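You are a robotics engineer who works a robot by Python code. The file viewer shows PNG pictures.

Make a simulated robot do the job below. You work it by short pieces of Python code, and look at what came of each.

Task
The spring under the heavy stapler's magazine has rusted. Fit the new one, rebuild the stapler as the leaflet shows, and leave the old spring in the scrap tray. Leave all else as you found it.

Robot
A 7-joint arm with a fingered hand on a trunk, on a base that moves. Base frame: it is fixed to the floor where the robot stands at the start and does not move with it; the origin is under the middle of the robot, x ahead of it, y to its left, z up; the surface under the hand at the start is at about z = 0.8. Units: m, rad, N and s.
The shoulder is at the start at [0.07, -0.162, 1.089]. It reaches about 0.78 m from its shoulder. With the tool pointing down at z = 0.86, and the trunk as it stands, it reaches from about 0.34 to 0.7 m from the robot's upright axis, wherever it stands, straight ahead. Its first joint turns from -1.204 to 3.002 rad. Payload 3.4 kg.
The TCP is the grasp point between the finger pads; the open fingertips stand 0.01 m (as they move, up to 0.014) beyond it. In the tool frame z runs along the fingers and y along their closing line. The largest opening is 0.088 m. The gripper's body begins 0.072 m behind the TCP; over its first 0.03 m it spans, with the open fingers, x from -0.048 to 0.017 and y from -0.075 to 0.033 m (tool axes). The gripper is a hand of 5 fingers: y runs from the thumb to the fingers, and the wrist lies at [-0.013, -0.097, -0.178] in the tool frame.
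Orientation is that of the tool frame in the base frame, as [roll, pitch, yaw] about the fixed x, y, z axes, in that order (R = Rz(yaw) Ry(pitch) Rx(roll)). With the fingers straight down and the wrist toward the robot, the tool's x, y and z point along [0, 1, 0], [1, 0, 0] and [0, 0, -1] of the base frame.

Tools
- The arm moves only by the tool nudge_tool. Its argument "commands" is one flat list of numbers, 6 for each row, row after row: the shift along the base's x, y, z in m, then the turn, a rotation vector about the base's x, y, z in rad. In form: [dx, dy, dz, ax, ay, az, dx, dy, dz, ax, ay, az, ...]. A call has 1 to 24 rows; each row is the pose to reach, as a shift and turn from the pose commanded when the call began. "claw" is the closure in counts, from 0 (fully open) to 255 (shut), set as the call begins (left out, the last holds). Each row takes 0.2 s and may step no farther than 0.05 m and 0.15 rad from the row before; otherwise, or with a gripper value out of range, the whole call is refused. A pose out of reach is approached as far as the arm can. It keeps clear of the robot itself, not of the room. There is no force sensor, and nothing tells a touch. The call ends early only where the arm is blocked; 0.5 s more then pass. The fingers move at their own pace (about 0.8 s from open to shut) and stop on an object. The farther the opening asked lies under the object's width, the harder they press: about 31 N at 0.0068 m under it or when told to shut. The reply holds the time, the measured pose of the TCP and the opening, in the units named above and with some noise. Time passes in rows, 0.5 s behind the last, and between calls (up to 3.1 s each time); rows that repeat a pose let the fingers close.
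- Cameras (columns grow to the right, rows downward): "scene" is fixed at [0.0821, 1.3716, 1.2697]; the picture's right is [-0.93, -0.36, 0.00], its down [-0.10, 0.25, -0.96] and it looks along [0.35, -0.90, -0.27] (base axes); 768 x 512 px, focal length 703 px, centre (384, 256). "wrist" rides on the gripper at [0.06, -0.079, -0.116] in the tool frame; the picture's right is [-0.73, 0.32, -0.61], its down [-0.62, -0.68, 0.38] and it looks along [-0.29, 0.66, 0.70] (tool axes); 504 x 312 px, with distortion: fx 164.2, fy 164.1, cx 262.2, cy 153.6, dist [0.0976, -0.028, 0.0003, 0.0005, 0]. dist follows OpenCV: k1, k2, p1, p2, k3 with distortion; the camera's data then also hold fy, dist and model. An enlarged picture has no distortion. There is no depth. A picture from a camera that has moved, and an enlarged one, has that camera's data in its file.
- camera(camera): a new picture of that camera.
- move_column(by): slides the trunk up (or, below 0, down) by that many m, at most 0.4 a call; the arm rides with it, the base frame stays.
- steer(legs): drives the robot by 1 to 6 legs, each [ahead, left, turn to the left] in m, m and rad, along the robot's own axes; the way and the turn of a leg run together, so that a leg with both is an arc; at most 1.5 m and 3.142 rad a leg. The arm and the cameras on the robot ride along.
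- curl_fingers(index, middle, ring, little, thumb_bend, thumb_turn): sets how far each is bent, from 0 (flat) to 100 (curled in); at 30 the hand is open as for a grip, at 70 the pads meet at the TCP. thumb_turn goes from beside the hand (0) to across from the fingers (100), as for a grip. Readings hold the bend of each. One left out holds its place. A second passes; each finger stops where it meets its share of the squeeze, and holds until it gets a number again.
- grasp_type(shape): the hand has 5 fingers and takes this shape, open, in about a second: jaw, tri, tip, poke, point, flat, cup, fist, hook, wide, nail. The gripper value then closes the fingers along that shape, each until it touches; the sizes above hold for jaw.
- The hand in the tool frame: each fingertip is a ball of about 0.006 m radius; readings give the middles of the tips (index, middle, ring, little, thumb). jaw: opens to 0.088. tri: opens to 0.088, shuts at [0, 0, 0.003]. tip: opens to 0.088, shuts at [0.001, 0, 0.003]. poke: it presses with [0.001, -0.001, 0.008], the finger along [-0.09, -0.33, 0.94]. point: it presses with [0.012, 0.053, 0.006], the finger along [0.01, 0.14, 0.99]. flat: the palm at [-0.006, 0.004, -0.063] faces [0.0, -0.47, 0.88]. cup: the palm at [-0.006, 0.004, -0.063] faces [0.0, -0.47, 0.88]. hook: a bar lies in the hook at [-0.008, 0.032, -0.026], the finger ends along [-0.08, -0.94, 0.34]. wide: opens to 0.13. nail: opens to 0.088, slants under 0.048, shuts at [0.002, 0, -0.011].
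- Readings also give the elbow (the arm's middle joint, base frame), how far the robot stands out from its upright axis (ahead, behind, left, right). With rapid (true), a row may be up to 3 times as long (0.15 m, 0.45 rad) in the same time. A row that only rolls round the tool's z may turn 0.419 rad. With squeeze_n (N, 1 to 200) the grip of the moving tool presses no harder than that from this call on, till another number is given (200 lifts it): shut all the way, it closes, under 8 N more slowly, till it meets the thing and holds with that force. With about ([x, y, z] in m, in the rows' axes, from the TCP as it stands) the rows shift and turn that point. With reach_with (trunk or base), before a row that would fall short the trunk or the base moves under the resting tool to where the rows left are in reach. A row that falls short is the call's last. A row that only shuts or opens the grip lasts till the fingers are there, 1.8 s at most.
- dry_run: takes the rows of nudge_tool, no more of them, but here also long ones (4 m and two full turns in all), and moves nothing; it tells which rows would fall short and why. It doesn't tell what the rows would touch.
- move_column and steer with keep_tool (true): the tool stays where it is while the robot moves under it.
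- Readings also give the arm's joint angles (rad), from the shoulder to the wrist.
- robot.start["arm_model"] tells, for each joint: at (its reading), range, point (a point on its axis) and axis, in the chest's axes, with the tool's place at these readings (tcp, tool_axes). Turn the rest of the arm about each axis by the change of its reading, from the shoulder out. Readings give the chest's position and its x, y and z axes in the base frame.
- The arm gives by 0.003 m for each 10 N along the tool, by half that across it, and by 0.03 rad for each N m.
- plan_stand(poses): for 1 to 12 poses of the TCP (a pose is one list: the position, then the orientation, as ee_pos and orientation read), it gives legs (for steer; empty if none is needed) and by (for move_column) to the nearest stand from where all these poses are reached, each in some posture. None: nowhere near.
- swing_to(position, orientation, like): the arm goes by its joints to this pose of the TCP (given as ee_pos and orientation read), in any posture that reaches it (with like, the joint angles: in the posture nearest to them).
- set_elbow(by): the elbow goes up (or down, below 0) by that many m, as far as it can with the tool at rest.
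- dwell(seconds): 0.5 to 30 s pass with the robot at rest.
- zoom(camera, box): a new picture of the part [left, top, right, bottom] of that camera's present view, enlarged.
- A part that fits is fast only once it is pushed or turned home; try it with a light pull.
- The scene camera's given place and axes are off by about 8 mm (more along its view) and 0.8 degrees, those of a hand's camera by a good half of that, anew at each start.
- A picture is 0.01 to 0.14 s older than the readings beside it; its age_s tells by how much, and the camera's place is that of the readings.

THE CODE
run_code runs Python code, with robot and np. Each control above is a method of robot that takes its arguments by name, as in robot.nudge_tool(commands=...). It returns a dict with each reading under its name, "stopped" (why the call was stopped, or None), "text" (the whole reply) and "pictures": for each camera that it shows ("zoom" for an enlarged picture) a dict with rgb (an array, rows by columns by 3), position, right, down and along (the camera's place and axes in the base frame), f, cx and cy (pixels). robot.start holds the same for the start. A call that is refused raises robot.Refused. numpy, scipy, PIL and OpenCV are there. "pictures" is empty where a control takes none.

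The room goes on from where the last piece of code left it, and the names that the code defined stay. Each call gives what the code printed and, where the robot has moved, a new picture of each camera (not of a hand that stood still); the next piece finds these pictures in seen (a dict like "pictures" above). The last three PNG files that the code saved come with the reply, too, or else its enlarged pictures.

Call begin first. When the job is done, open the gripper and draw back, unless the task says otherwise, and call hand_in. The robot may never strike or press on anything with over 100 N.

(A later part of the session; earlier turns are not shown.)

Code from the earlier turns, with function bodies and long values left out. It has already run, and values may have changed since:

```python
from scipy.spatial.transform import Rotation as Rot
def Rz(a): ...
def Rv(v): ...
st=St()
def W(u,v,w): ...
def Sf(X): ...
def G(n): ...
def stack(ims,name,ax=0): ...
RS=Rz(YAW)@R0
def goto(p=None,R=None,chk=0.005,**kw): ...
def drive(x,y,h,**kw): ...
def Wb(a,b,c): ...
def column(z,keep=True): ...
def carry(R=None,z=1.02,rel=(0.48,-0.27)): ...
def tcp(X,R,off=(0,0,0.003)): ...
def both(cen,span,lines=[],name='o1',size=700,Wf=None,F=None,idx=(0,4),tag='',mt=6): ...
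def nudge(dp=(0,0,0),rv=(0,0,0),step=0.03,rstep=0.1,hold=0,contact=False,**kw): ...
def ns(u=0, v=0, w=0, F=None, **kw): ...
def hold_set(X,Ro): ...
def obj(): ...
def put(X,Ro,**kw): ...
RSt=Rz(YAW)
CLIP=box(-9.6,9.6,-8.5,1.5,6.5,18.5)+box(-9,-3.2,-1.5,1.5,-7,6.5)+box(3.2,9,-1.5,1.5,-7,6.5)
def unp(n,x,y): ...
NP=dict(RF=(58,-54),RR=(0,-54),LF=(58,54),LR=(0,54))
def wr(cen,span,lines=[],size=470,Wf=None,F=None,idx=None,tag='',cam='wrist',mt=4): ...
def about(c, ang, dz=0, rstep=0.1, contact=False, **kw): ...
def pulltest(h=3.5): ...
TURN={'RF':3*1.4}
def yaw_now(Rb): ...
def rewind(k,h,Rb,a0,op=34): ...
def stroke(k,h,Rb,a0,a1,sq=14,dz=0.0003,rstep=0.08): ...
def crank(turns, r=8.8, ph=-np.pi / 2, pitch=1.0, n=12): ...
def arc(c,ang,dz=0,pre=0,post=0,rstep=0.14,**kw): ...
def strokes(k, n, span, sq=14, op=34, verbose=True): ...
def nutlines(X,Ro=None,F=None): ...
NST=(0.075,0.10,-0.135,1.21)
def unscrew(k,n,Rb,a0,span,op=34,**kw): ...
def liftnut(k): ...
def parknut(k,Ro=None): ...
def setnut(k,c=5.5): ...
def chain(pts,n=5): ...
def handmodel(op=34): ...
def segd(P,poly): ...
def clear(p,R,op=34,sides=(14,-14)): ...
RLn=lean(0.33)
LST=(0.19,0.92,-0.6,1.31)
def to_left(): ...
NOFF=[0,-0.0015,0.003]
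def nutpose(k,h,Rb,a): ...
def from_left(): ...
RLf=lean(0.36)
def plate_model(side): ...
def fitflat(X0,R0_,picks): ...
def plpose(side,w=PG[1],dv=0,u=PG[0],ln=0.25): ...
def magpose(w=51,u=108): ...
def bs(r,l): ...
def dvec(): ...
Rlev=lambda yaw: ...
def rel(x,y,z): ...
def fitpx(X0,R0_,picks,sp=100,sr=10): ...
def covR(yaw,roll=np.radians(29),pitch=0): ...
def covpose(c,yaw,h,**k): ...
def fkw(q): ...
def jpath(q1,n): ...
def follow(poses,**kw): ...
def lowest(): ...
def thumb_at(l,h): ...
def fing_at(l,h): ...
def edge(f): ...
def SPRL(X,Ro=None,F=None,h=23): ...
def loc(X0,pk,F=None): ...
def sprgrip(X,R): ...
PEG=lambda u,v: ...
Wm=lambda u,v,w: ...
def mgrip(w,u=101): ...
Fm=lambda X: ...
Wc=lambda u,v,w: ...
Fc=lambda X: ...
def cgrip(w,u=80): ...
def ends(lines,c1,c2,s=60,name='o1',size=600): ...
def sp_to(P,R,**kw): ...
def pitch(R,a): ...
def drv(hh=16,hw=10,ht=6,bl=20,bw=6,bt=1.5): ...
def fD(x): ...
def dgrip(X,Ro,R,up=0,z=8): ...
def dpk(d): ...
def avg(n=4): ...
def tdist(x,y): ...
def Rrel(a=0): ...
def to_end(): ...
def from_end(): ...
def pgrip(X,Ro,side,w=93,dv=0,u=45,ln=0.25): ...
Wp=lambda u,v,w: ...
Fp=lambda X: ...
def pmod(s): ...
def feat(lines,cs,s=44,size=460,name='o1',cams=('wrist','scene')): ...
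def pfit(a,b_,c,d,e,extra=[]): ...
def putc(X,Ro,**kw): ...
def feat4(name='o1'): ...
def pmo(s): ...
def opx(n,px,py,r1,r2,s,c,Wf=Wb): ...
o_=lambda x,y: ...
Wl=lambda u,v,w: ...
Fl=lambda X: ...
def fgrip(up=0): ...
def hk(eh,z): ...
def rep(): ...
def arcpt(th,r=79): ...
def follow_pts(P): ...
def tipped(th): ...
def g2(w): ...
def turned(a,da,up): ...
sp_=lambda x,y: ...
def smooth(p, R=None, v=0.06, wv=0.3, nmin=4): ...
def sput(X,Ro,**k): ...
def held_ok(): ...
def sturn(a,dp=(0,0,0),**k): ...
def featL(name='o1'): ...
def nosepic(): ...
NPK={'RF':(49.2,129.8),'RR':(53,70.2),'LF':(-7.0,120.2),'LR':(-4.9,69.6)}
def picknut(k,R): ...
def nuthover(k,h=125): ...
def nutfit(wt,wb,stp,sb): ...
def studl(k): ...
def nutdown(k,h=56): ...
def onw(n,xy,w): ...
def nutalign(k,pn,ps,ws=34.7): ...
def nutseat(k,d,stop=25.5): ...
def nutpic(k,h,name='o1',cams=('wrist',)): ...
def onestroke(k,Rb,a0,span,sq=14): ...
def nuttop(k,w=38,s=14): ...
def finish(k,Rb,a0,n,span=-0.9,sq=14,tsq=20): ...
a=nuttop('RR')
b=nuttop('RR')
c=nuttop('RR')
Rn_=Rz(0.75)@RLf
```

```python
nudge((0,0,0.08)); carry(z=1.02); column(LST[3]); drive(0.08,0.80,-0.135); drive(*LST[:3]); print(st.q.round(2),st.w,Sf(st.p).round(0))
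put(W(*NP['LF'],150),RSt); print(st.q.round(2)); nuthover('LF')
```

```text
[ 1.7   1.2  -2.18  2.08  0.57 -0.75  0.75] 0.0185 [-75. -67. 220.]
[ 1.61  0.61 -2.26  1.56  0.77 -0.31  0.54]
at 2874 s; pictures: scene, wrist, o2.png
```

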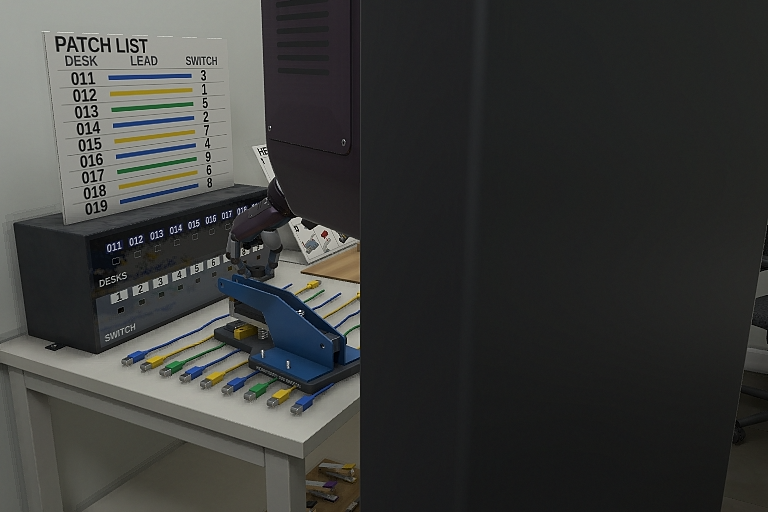

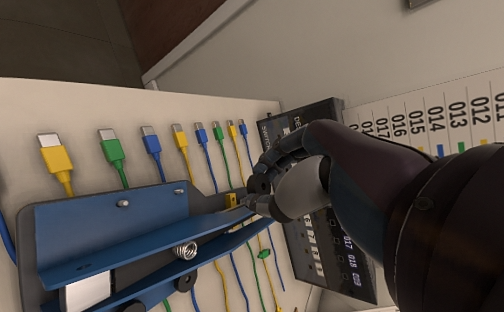

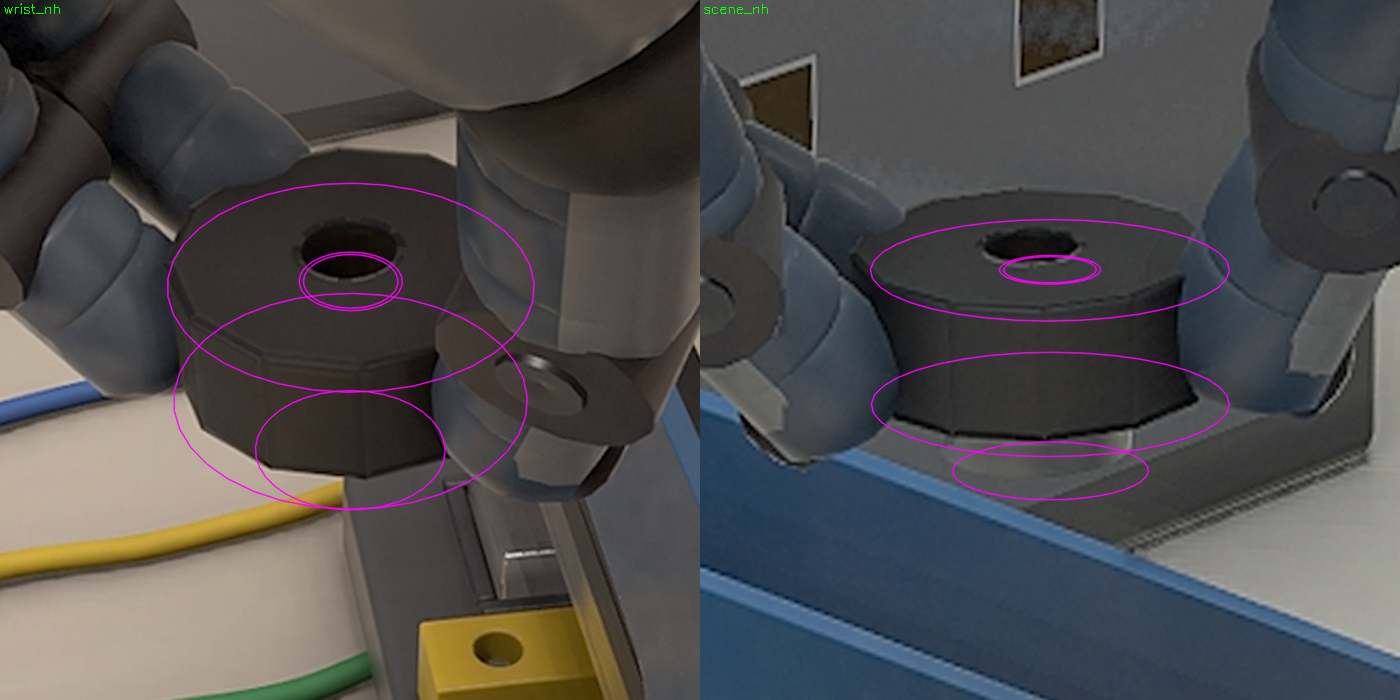

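```python
nutfit((350,249),(350,369),(331,247),(335,445))
X,Ro=obj(); dcam=G('scene_nh')['position']-X; dcam[2]=0; dcam/=np.linalg.norm(dcam)
hold_set(X,Rv(np.cross([0,0,1],dcam)*np.radians(2.3))@Ro)
nutdown('LF',h=50)
```

```text
shift [ 1.95 -0.27  1.13] rot deg [-0.2   0.63  0.  ] res mm [-0.09  0.06 -0.06 -0.31  0.15 -0.01  0.06  0.22]
[ 1.9 -0.1 11.9]
[ 1.  -0.4  0.2]
at 2877 s; pictures: scene, wrist, o1.png
```

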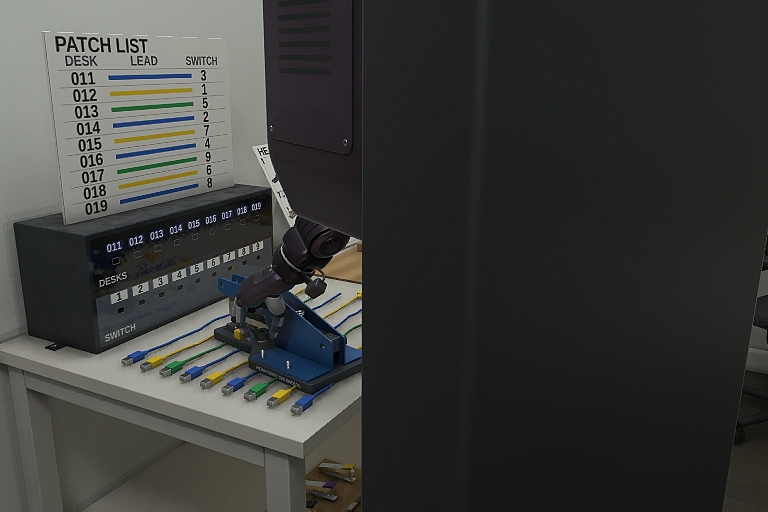

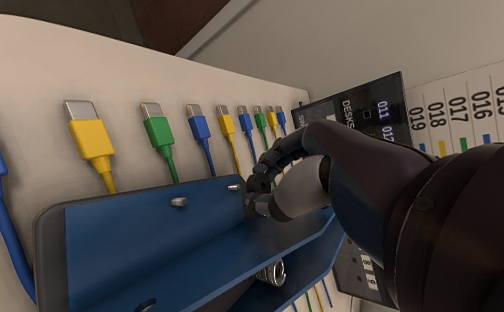

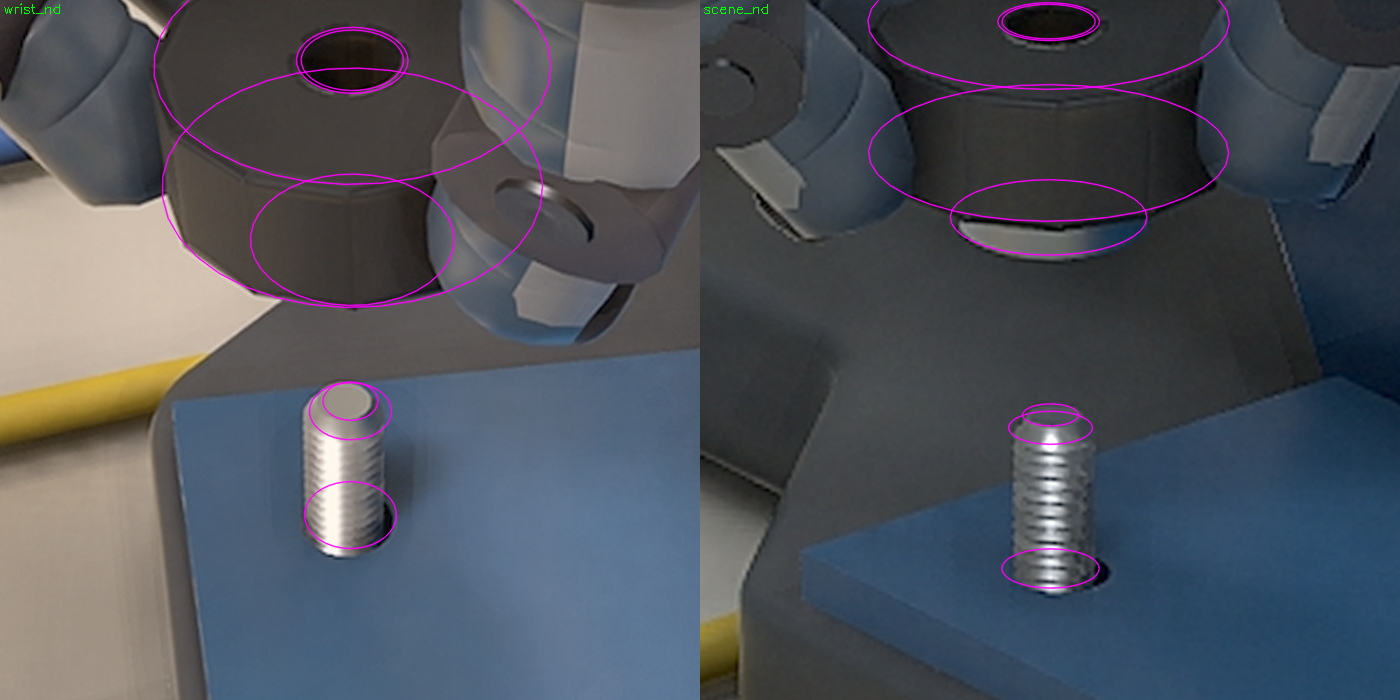

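```python
d=nutalign('LF',(350,61),(344,402)); print(d)
nutseat('LF',d)
both((*NP['LF'],33),50,nutlines(*obj())+studl('LF'),idx=())
```

```text
nut [58.25 53.97] stud [58.21 54.41]
[-0.0385  0.4445]
[(34, [0.2, -0.4, 0.3]), (31, [-0.6, -0.5, -0.1]), (28.5, [0.0, -0.3, 0.1]), (27, [0.2, -0.0, -1.0]), (25.5, [0.3, -0.1, 0.3])]
at 2883 s; pictures: scene, wrist, o1.png
```

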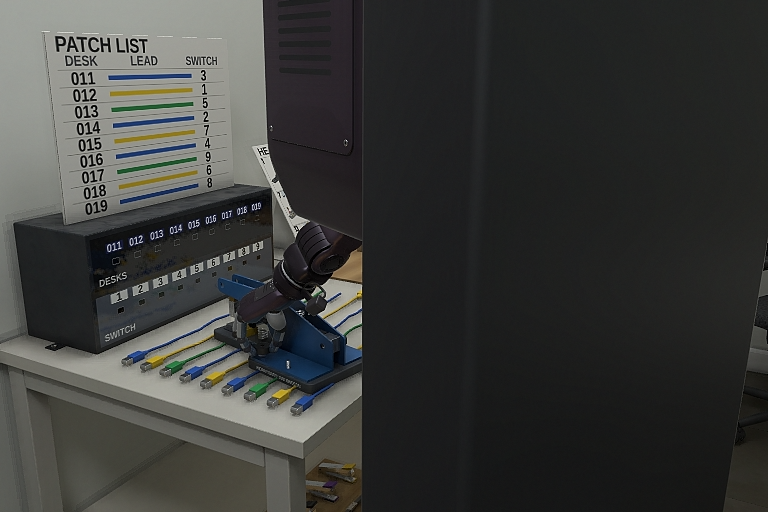

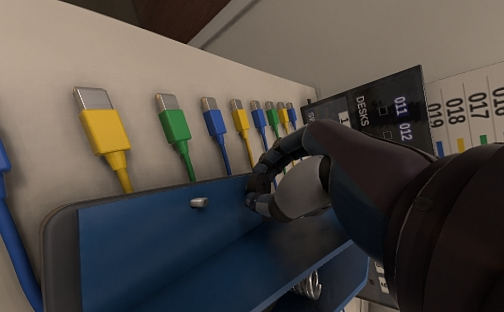

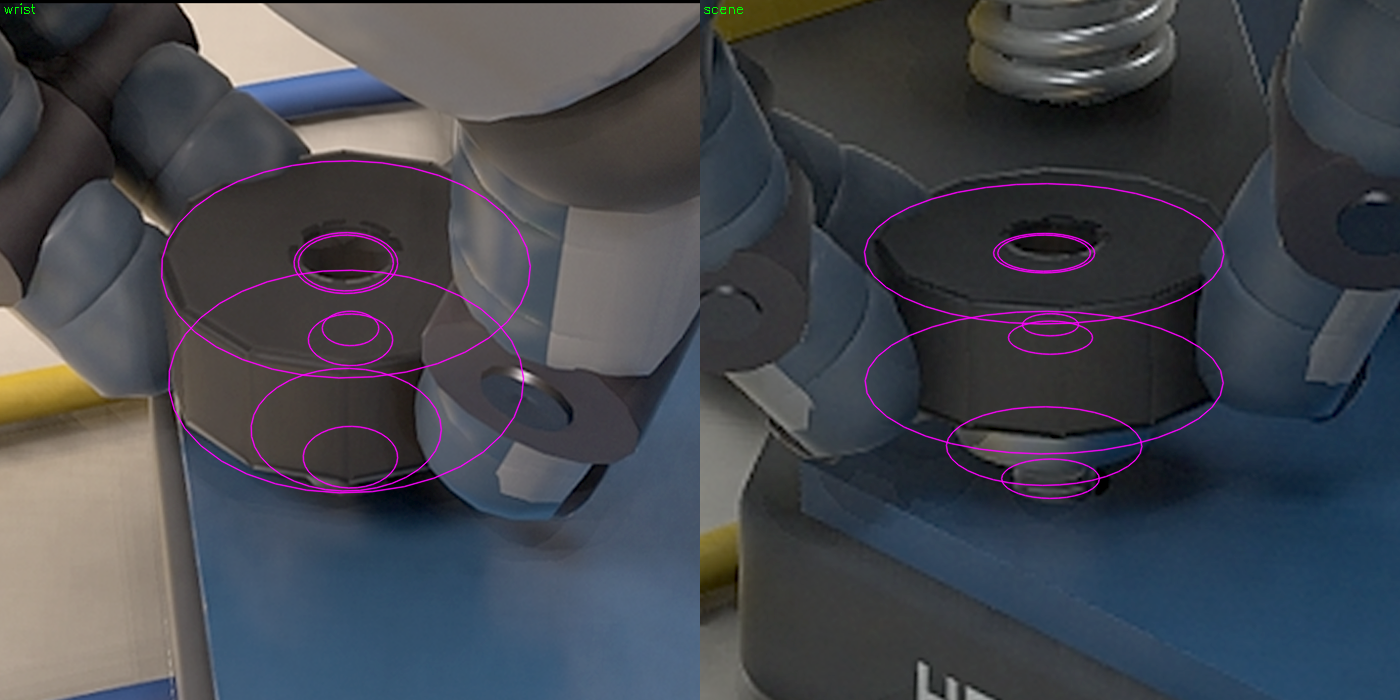

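```python
ns(w=-1.0,hold=2,contact=True); print((st.dev@RSt*1000).round(1))
c=W(*NP['LF'],33); arc(c,-1.45,dz=-0.0002); TURN['LF']-=1.45; print((st.dev@RSt*1000).round(1),st.devr,st.w)
TURN['LF']=23.5
print(unscrew('LF',3,RLf,0.85,-1.57))
rewind('LF',33+TURN['LF']/2/np.pi,RLf,0.85)
nutpic('LF',23+TURN['LF']/2/np.pi,cams=('wrist','scene'))
```

```text
[-0.4  0.5  1.2]
[-0.2  0.3  1.7] [ 0.0061 -0.0036  0.0021] 0.0183
LF turns 2.99 [[-0.6, 0.4, -1.1, -3.1, 18.9], [-0.7, -0.0, -0.7, 0.0, 17.8], [-0.5, -0.7, -0.7, -1.6, 15.9]]
True
at 2919 s; pictures: scene, wrist, o1.png
```

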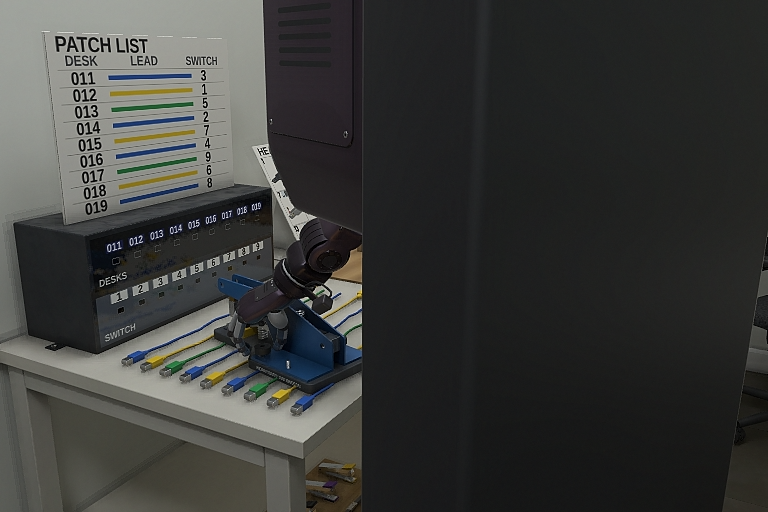

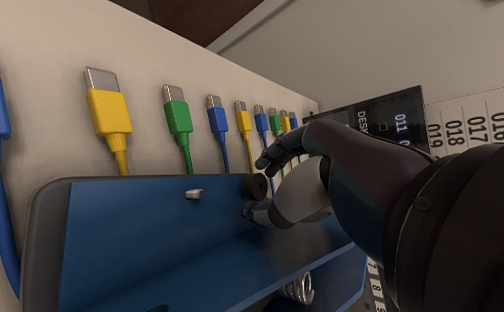

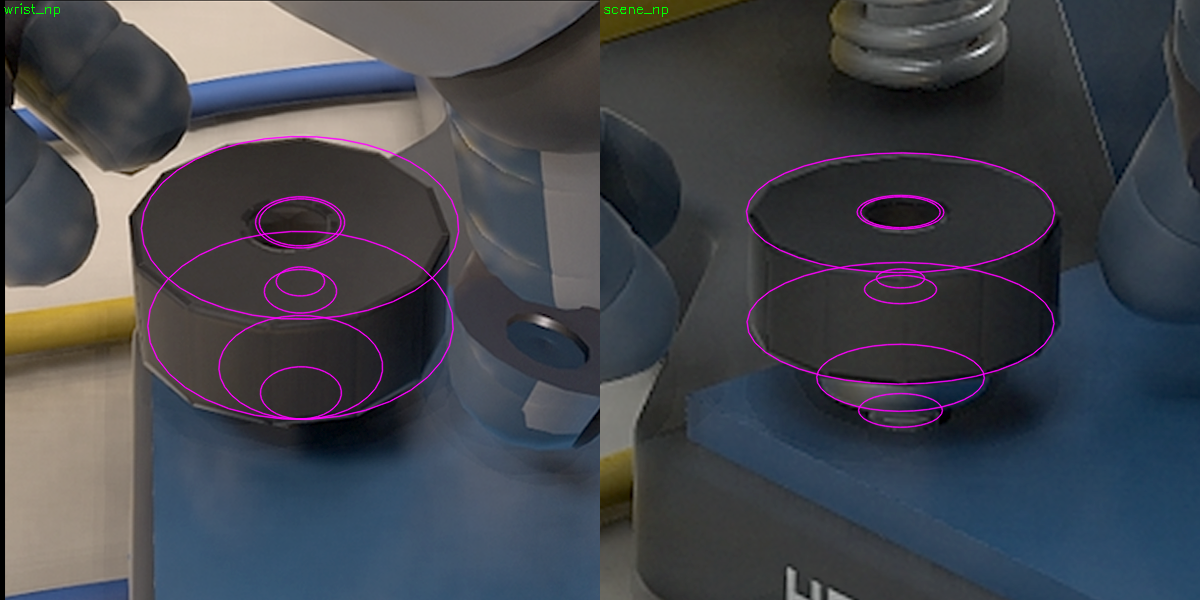

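```python
print(strokes('LF',10,-1.57))
rewind('LF',33+TURN['LF']/2/np.pi,RLf,0.85)
nutpic('LF',23+TURN['LF']/2/np.pi,cams=('wrist','scene'))
```

```text
LF turns 0.49 [[-1.9, -1.3, -0.7, -7.1, 14.8], [-2.2, -0.7, -0.9, 0.6, 16.1], [-0.9, -0.5, -0.8, -5.0, 16.9], [-0.6, -1.2, 0.7, -7.5, 17.0], [-1.5, -0.4, -0.4, -2.6, 14.7], [-1.6, -1.1, 0.8, -0.8, 14.2], [-1.2, -0.6, -0.2, -2.3, 16.2], [-2.0, -2.3, -1.0, 0.0, 17.3], [-2.2, -1.2, -0.7, -2.0, 16.8], [-1.6, -1.2, 0.4, 0.7, 16.4]]
True
at 3003 s; pictures: scene, wrist, o1.png
```

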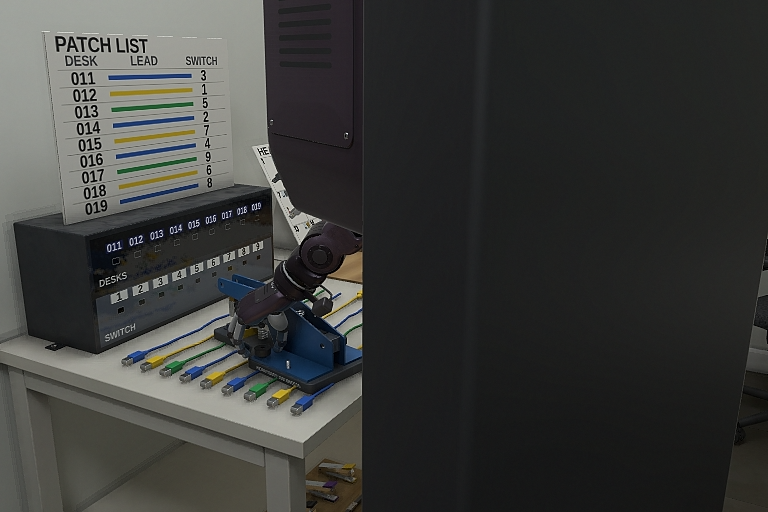

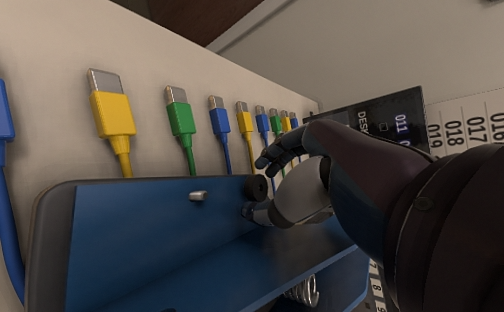

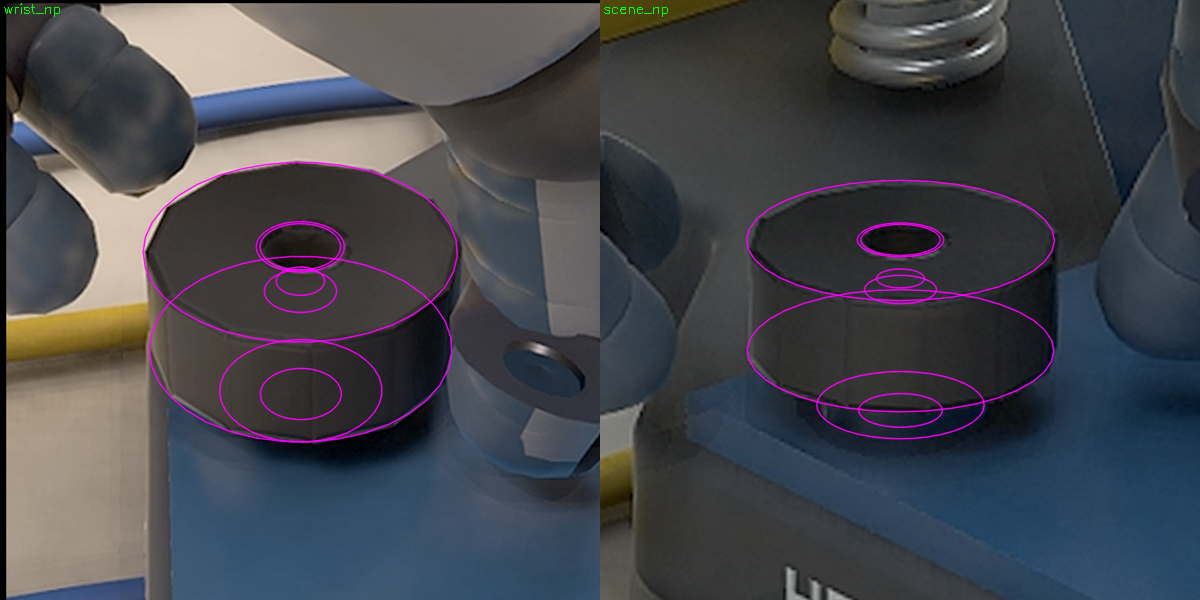

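```python
n0=nosepic()
def tighten(k,Rb,a0,n,span=-0.7,sq=20):
    ims=[nuttop(k)]
    for i in range(n):
        strokes(k,1,span,sq=sq); rewind(k,33,Rb,a0); ims.append(nuttop(k))
    stack(ims,'o1',1)
strokes('LF',2,-1.5); rewind('LF',33,RLf,0.85)
tighten('LF',RLf,0.85,3)
stack([n0,nosepic()],'o2',1)
```

```text
LF turns 0.01 [[-0.2, 0.3, 0.1, -0.4, 15.7], [-1.7, -0.2, 0.2, -2.1, 16.1]]
LF turns -0.1 [[-0.8, 1.8, -1.0, -3.6, 16.1]]
LF turns -0.21 [[0.3, 0.9, -0.0, -0.2, 15.4]]
LF turns -0.32 [[-0.3, 1.3, -0.1, 3.3, 16.4]]
at 3043 s; pictures: scene, wrist, o1.png, o2.png
```

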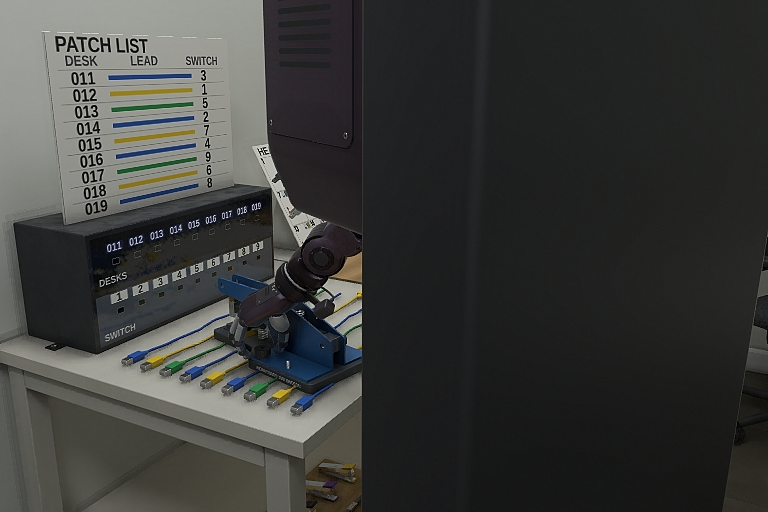

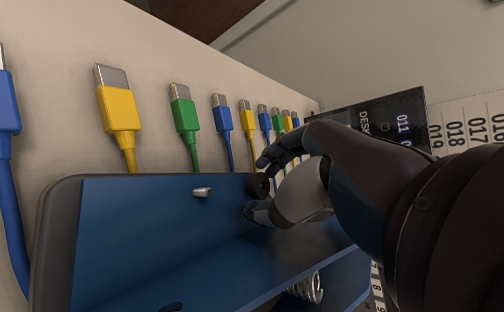

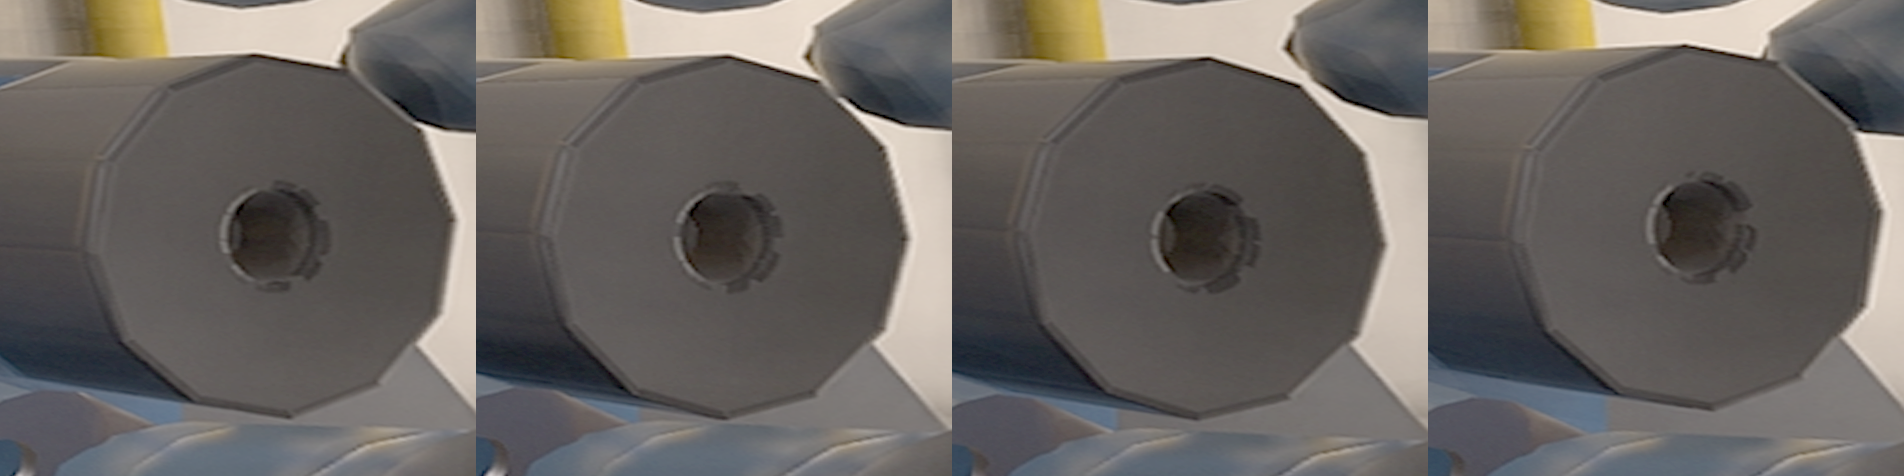

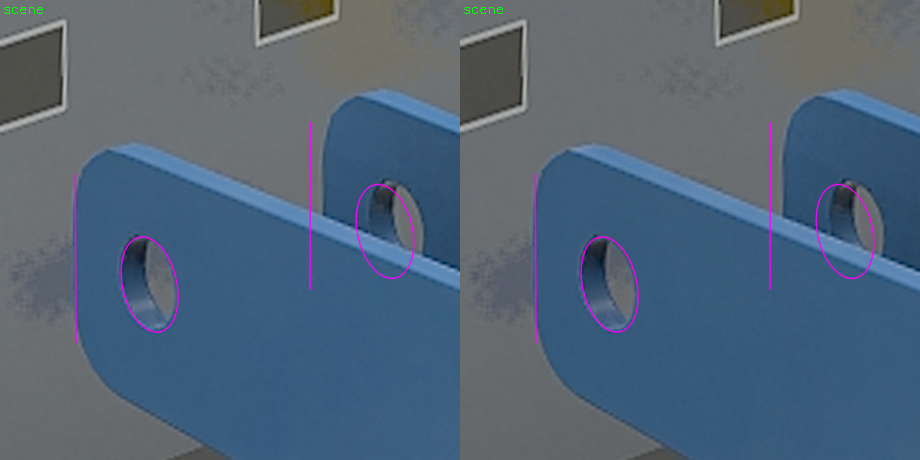

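```python
tighten('LF',RLf,0.85,3)
stack([n0,nosepic()],'o2',1)
print([np.round(l,1).tolist() for l in CLIP][:40])
```

```text
LF turns -0.43 [[-1.7, 3.0, -1.4, 5.8, 15.9]]
LF turns -0.54 [[0.5, 0.6, -0.6, 6.9, 15.9]]
LF turns -0.65 [[-0.5, -1.1, -0.6, 7.1, 15.6]]
[[[-9.6, -8.5, 6.5], [-9.6, -8.5, 18.5]], [[-9.6, -8.5, 6.5], [-9.6, 1.5, 6.5]], [[-9.6, -8.5, 6.5], [9.6, -8.5, 6.5]], [[-9.6, -8.5, 18.5], [-9.6, 1.5, 18.5]], [[-9.6, -8.5, 18.5], [9.6, -8.5, 18.5]], [[-9.6, 1.5, 6.5], [-9.6, 1.5, 18.5]], [[-9.6, 1.5, 6.5], [9.6, 1.5, 6.5]], [[-9.6, 1.5, 18.5], [9.6, 1.5, 18.5]], [[9.6, -8.5, 6.5], [9.6, -8.5, 18.5]], [[9.6, -8.5, 6.5], [9.6, 1.5, 6.5]], [[9.6, -8.5, 18.5], [9.6, 1.5, 18.5]], [[9.6, 1.5, 6.5], [9.6, 1.5, 18.5]], [[-9.0, -1.5, -7.0], [-9.0, -1.5, 6.5]], [[-9.0, -1.5, -7.0], [-9.0, 1.5, -7.0]], [[-9.0, -1.5, -7.0], [-3.2, -1.5, -7.0]], [[-9.0, -1.5, 6.5], [-9.0, 1.5, 6.5]], [[-9.0, -1.5, 6.5], [-3.2, -1.5, 6.5]], [[-9.0, 1.5, -7.0], [-9.0, 1.5, 6.5]], [[-9.0, 1.5, -7.0], [-3.2, 1.5, -7.0]], [[-9.0, 1.5, 6.5], [-3.2, 1.5, 6.5]], [[-3.2, -1.5, -7.0], [-3.2, -1.5, 6.5]], [[-3.2, -1.5, -7.0], [-3.2, 1.5, -7.0]], [[-3.2, -1.5, 6.5], [-3.2, 1.5, 6.5]], [[-3.2, 1.5, -7.0], [-3.2, 1.5, 6.5]], [[3.2, -1.5, -7.0], [3.2, -1.5, 6.5]], [[3.2, -1.5, -7.0], [3.2, 1.5, -7.0]], [[3.2, -1.5, -7.0], [9.0, -1.5, -7.0]], [[3.2, -1.5, 6.5], [3.2, 1.5, 6.5]], [[3.2, -1.5, 6.5], [9.0, -1.5, 6.5]], [[3.2, 1.5, -7.0], [3.2, 1.5, 6.5]], [[3.2, 1.5, -7.0], [9.0, 1.5, -7.0]], [[3.2, 1.5, 6.5], [9.0, 1.5, 6.5]], [[9.0, -1.5, -7.0], [9.0, -1.5, 6.5]], [[9.0, -1.5, -7.0], [9.0, 1.5, -7.0]], [[9.0, -1.5, 6.5], [9.0, 1.5, 6.5]], [[9.0, 1.5, -7.0], [9.0, 1.5, 6.5]]]
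at 3069 s; pictures: scene, wrist, o1.png, o2.png
```

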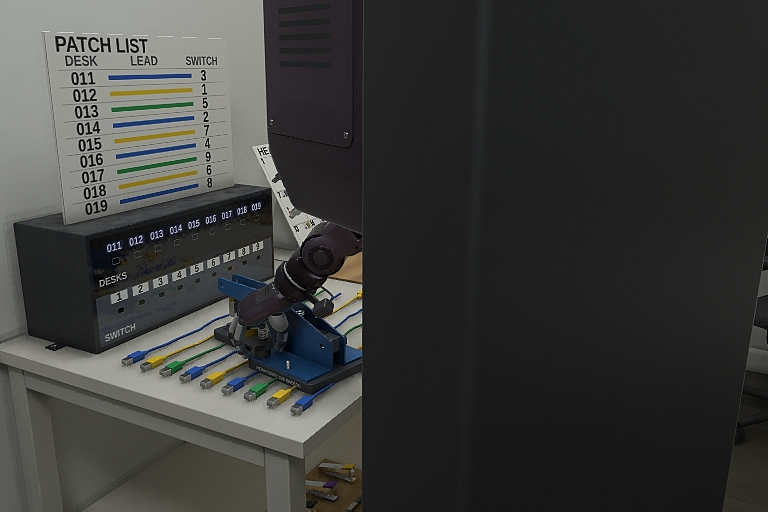

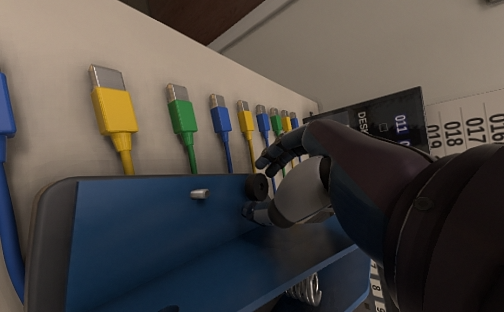

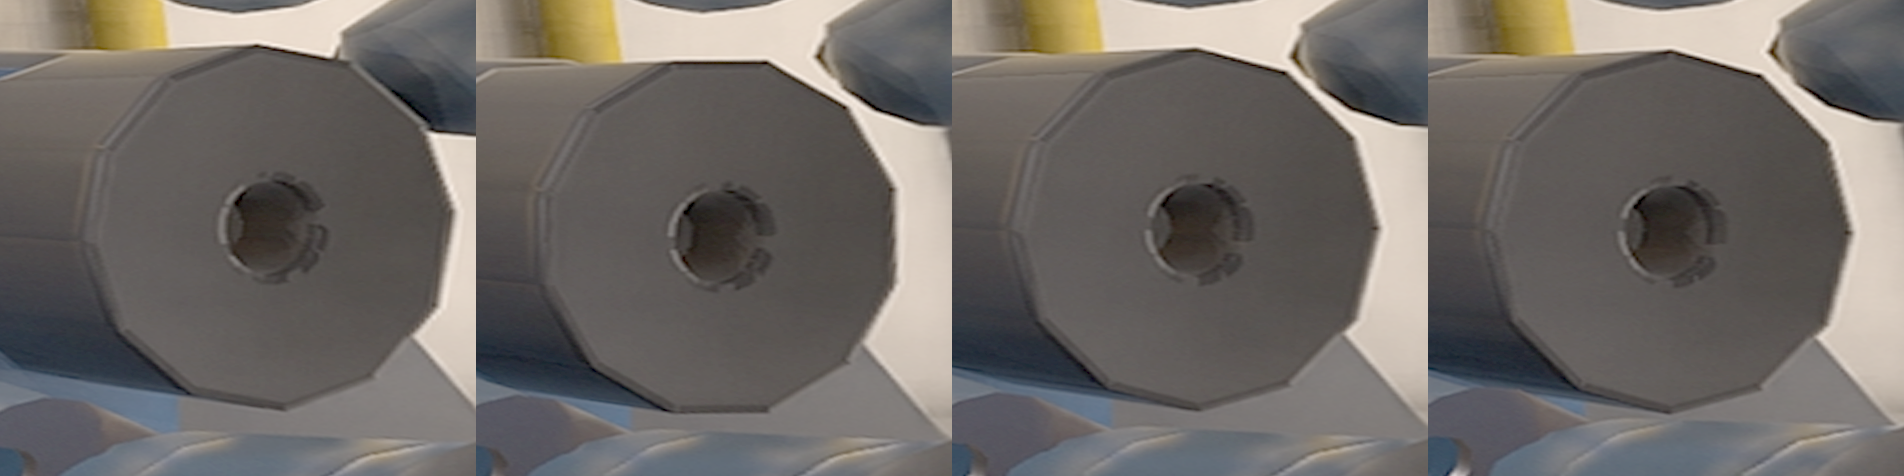

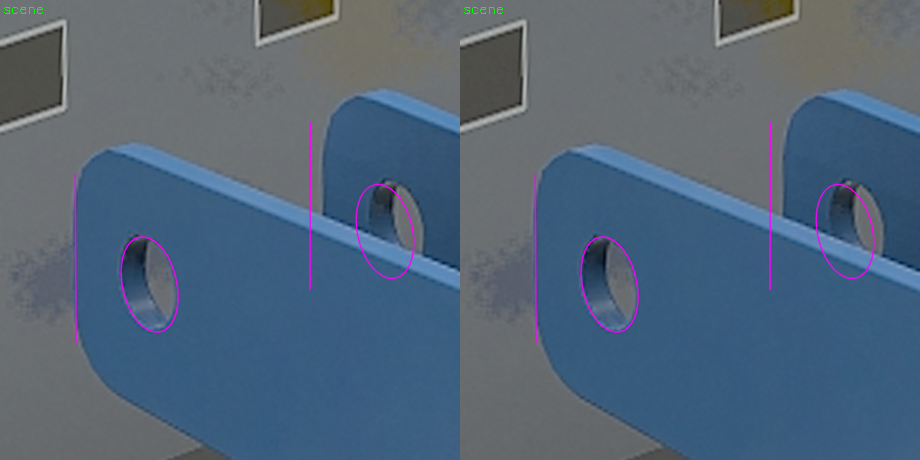

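```python
tighten('LF',RLf,0.85,1,span=-0.85,sq=24)
ns(0,0,110,step=0.015); print(st.q.round(2))
from_left(); drive(*NST[:3]); column(NST[3]); print(st.q.round(2))
```

```text
LF turns -0.79 [[-1.2, 3.3, -1.0, 8.7, 12.5]]
[ 1.26  0.71 -1.76  1.49  1.1  -0.46 -0.19]
[ 1.59  1.36 -1.66  1.97  1.6  -0.77 -0.64]
at 3090 s; pictures: scene, wrist, o1.png
```

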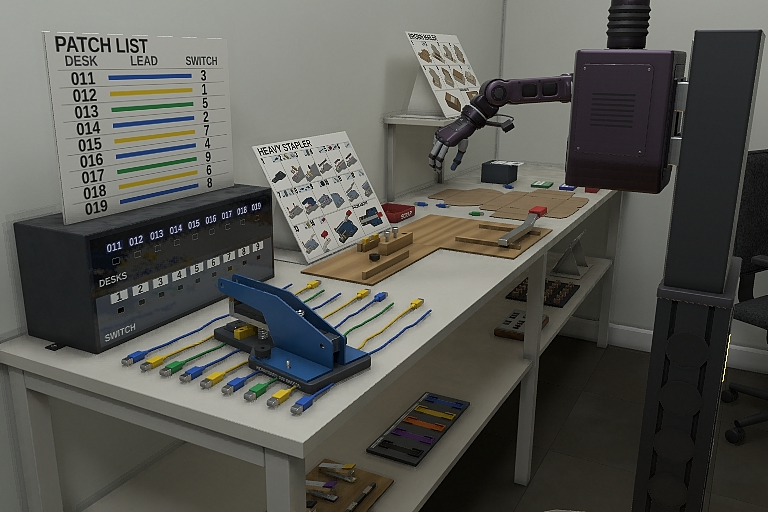

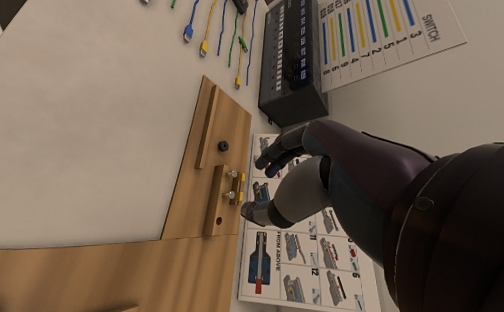

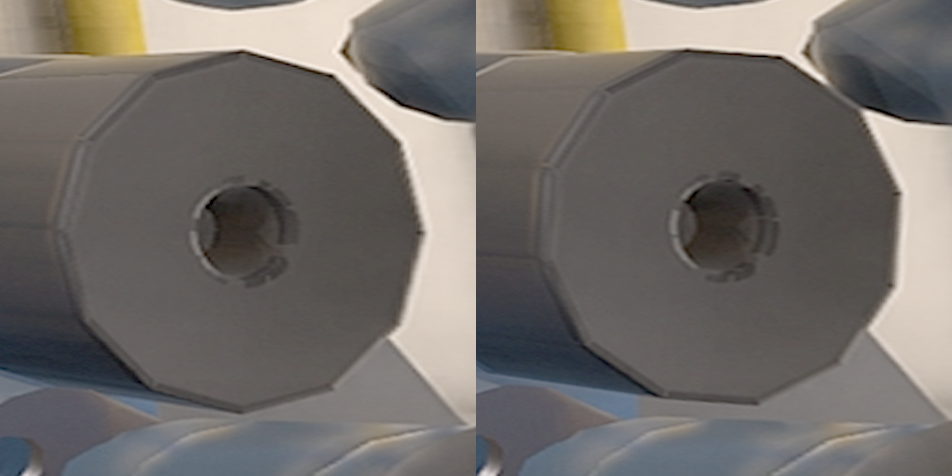

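```python
Rn_=Rz(0.75)@RLn
goto(tcp(Wb(*NPK['LR'],120),Rn_,NOFF),Rn_); print(st.q.round(2))
print(picknut('LR',Rn_))
```

```text
[ 1.34  0.7  -1.63  1.6   0.76 -0.93  0.55]
[1.5 0.8 0.3]
[[6.8, 15.2, 4.2], [-7.9, 13.8, 3.1], [-21.3, -4.8, -53.9], [-31.7, -5.5, -58.6], [-0.3, -14.9, 1.8]] [61.0, 63.0, 100.0, 100.0, 62.0, 100.0]
0.0174
True
at 3100 s; pictures: scene, wrist, o1.png
```

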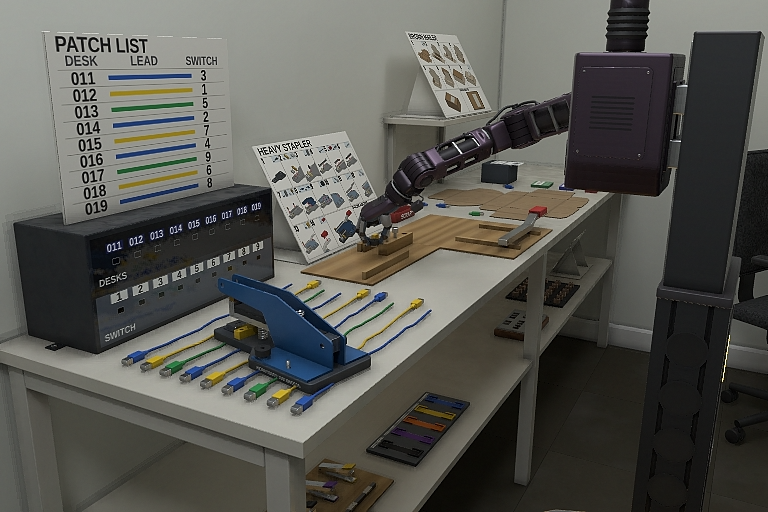

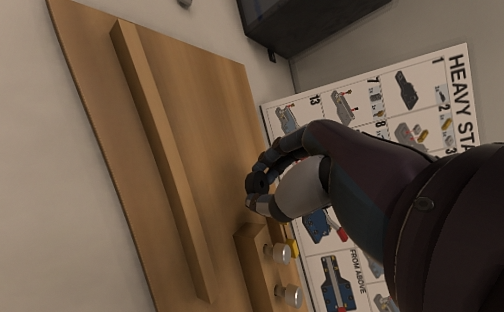

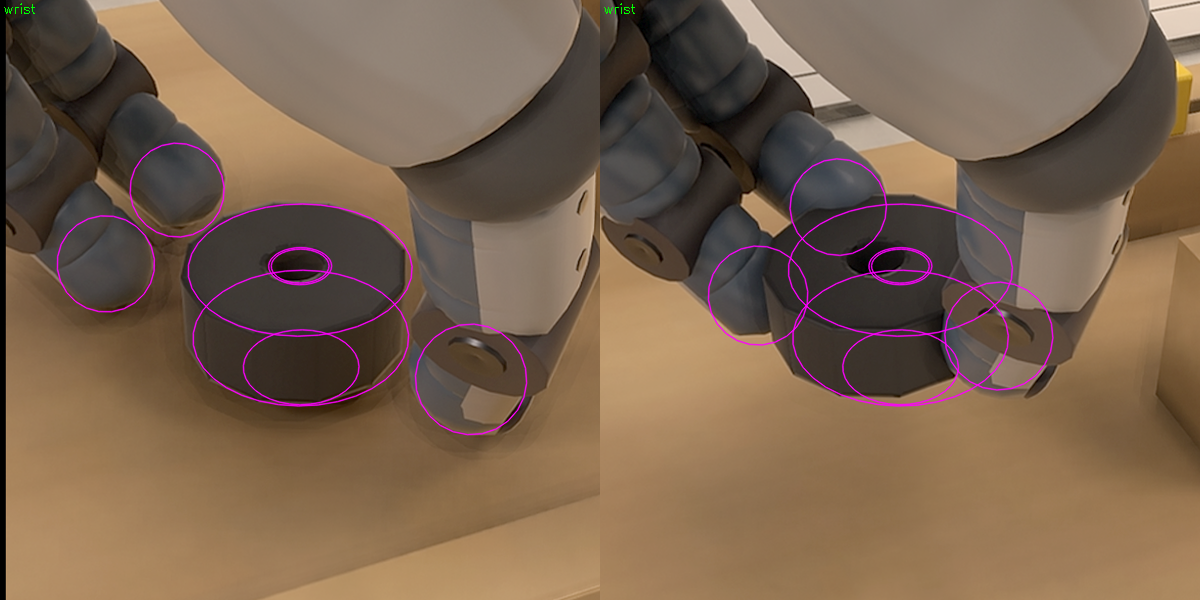

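```python
nudge((0,0,0.08)); carry(z=1.02); column(LST[3]); drive(0.08,0.80,-0.135); drive(*LST[:3]); print(st.q.round(2),st.w,Sf(st.p).round(0))
put(W(*NP['LR'],160),RSt); put(W(NP['LR'][0],NP['LR'][1]+15,100),RSt); print(st.q.round(2)); nuthover('LR')
```

```text
[ 1.35  1.26 -1.74  2.07  0.68 -0.81  0.55] 0.0169 [-72. -63. 220.]
[ 1.15  0.79 -1.77  1.71  0.58 -0.54  0.35]
at 3114 s; pictures: scene, wrist, o2.png
```

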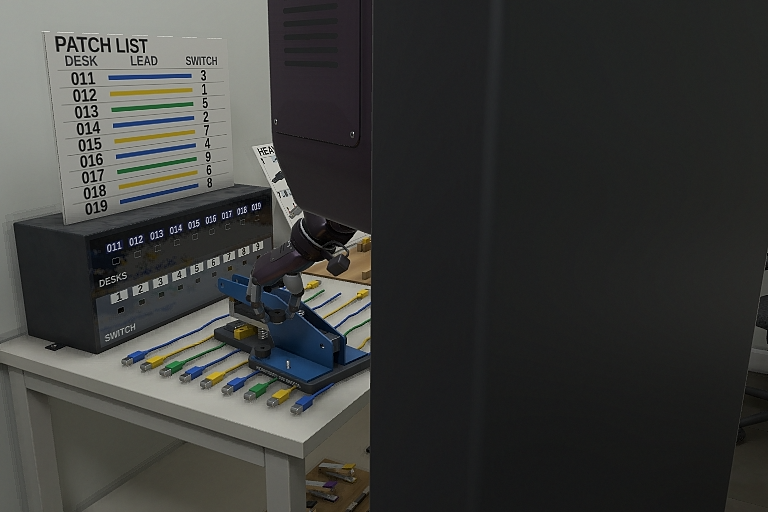

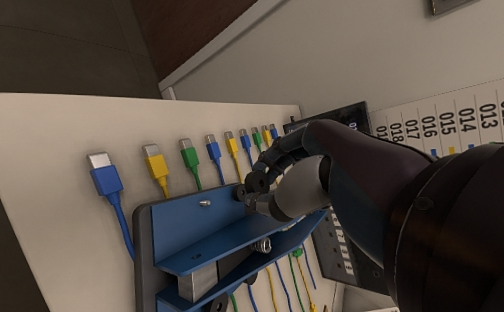

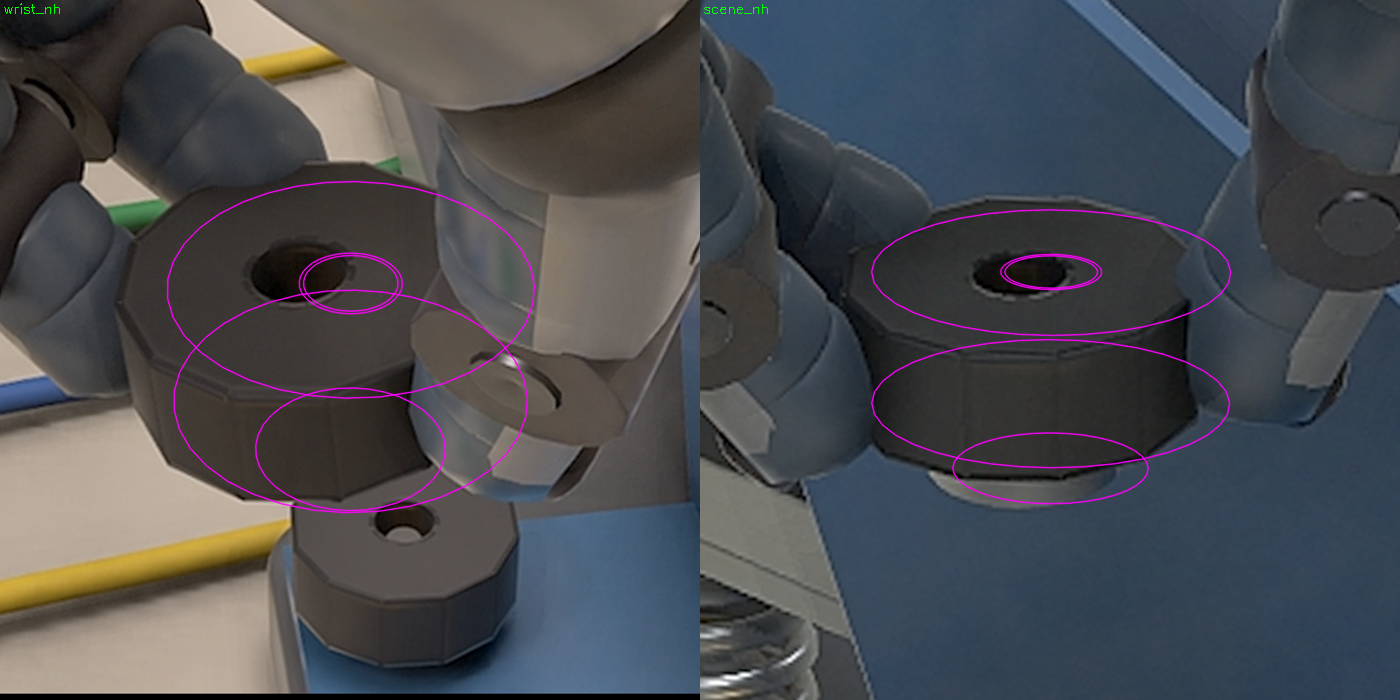

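```python
X,Ro=obj(); dcam=G('scene_nh')['position']-X; dcam[2]=0; dcam/=np.linalg.norm(dcam)
hold_set(X,Rv(np.cross([0,0,1],dcam)*np.radians(5))@Ro)
nutfit((300,273),(304,392),(322,275),(322,467))
nutdown('LR',h=50)
```

```text
shift [-0.34  3.06  1.11] rot deg [ 1.04  1.86 -0.03] res mm [-0.01  0.57  0.17 -0.11 -0.17 -0.23 -0.1  -0.18]
[ 5.3 -0.2 10.7]
[-2.   0.3  0.6]
at 3117 s; pictures: scene, wrist, o1.png
```

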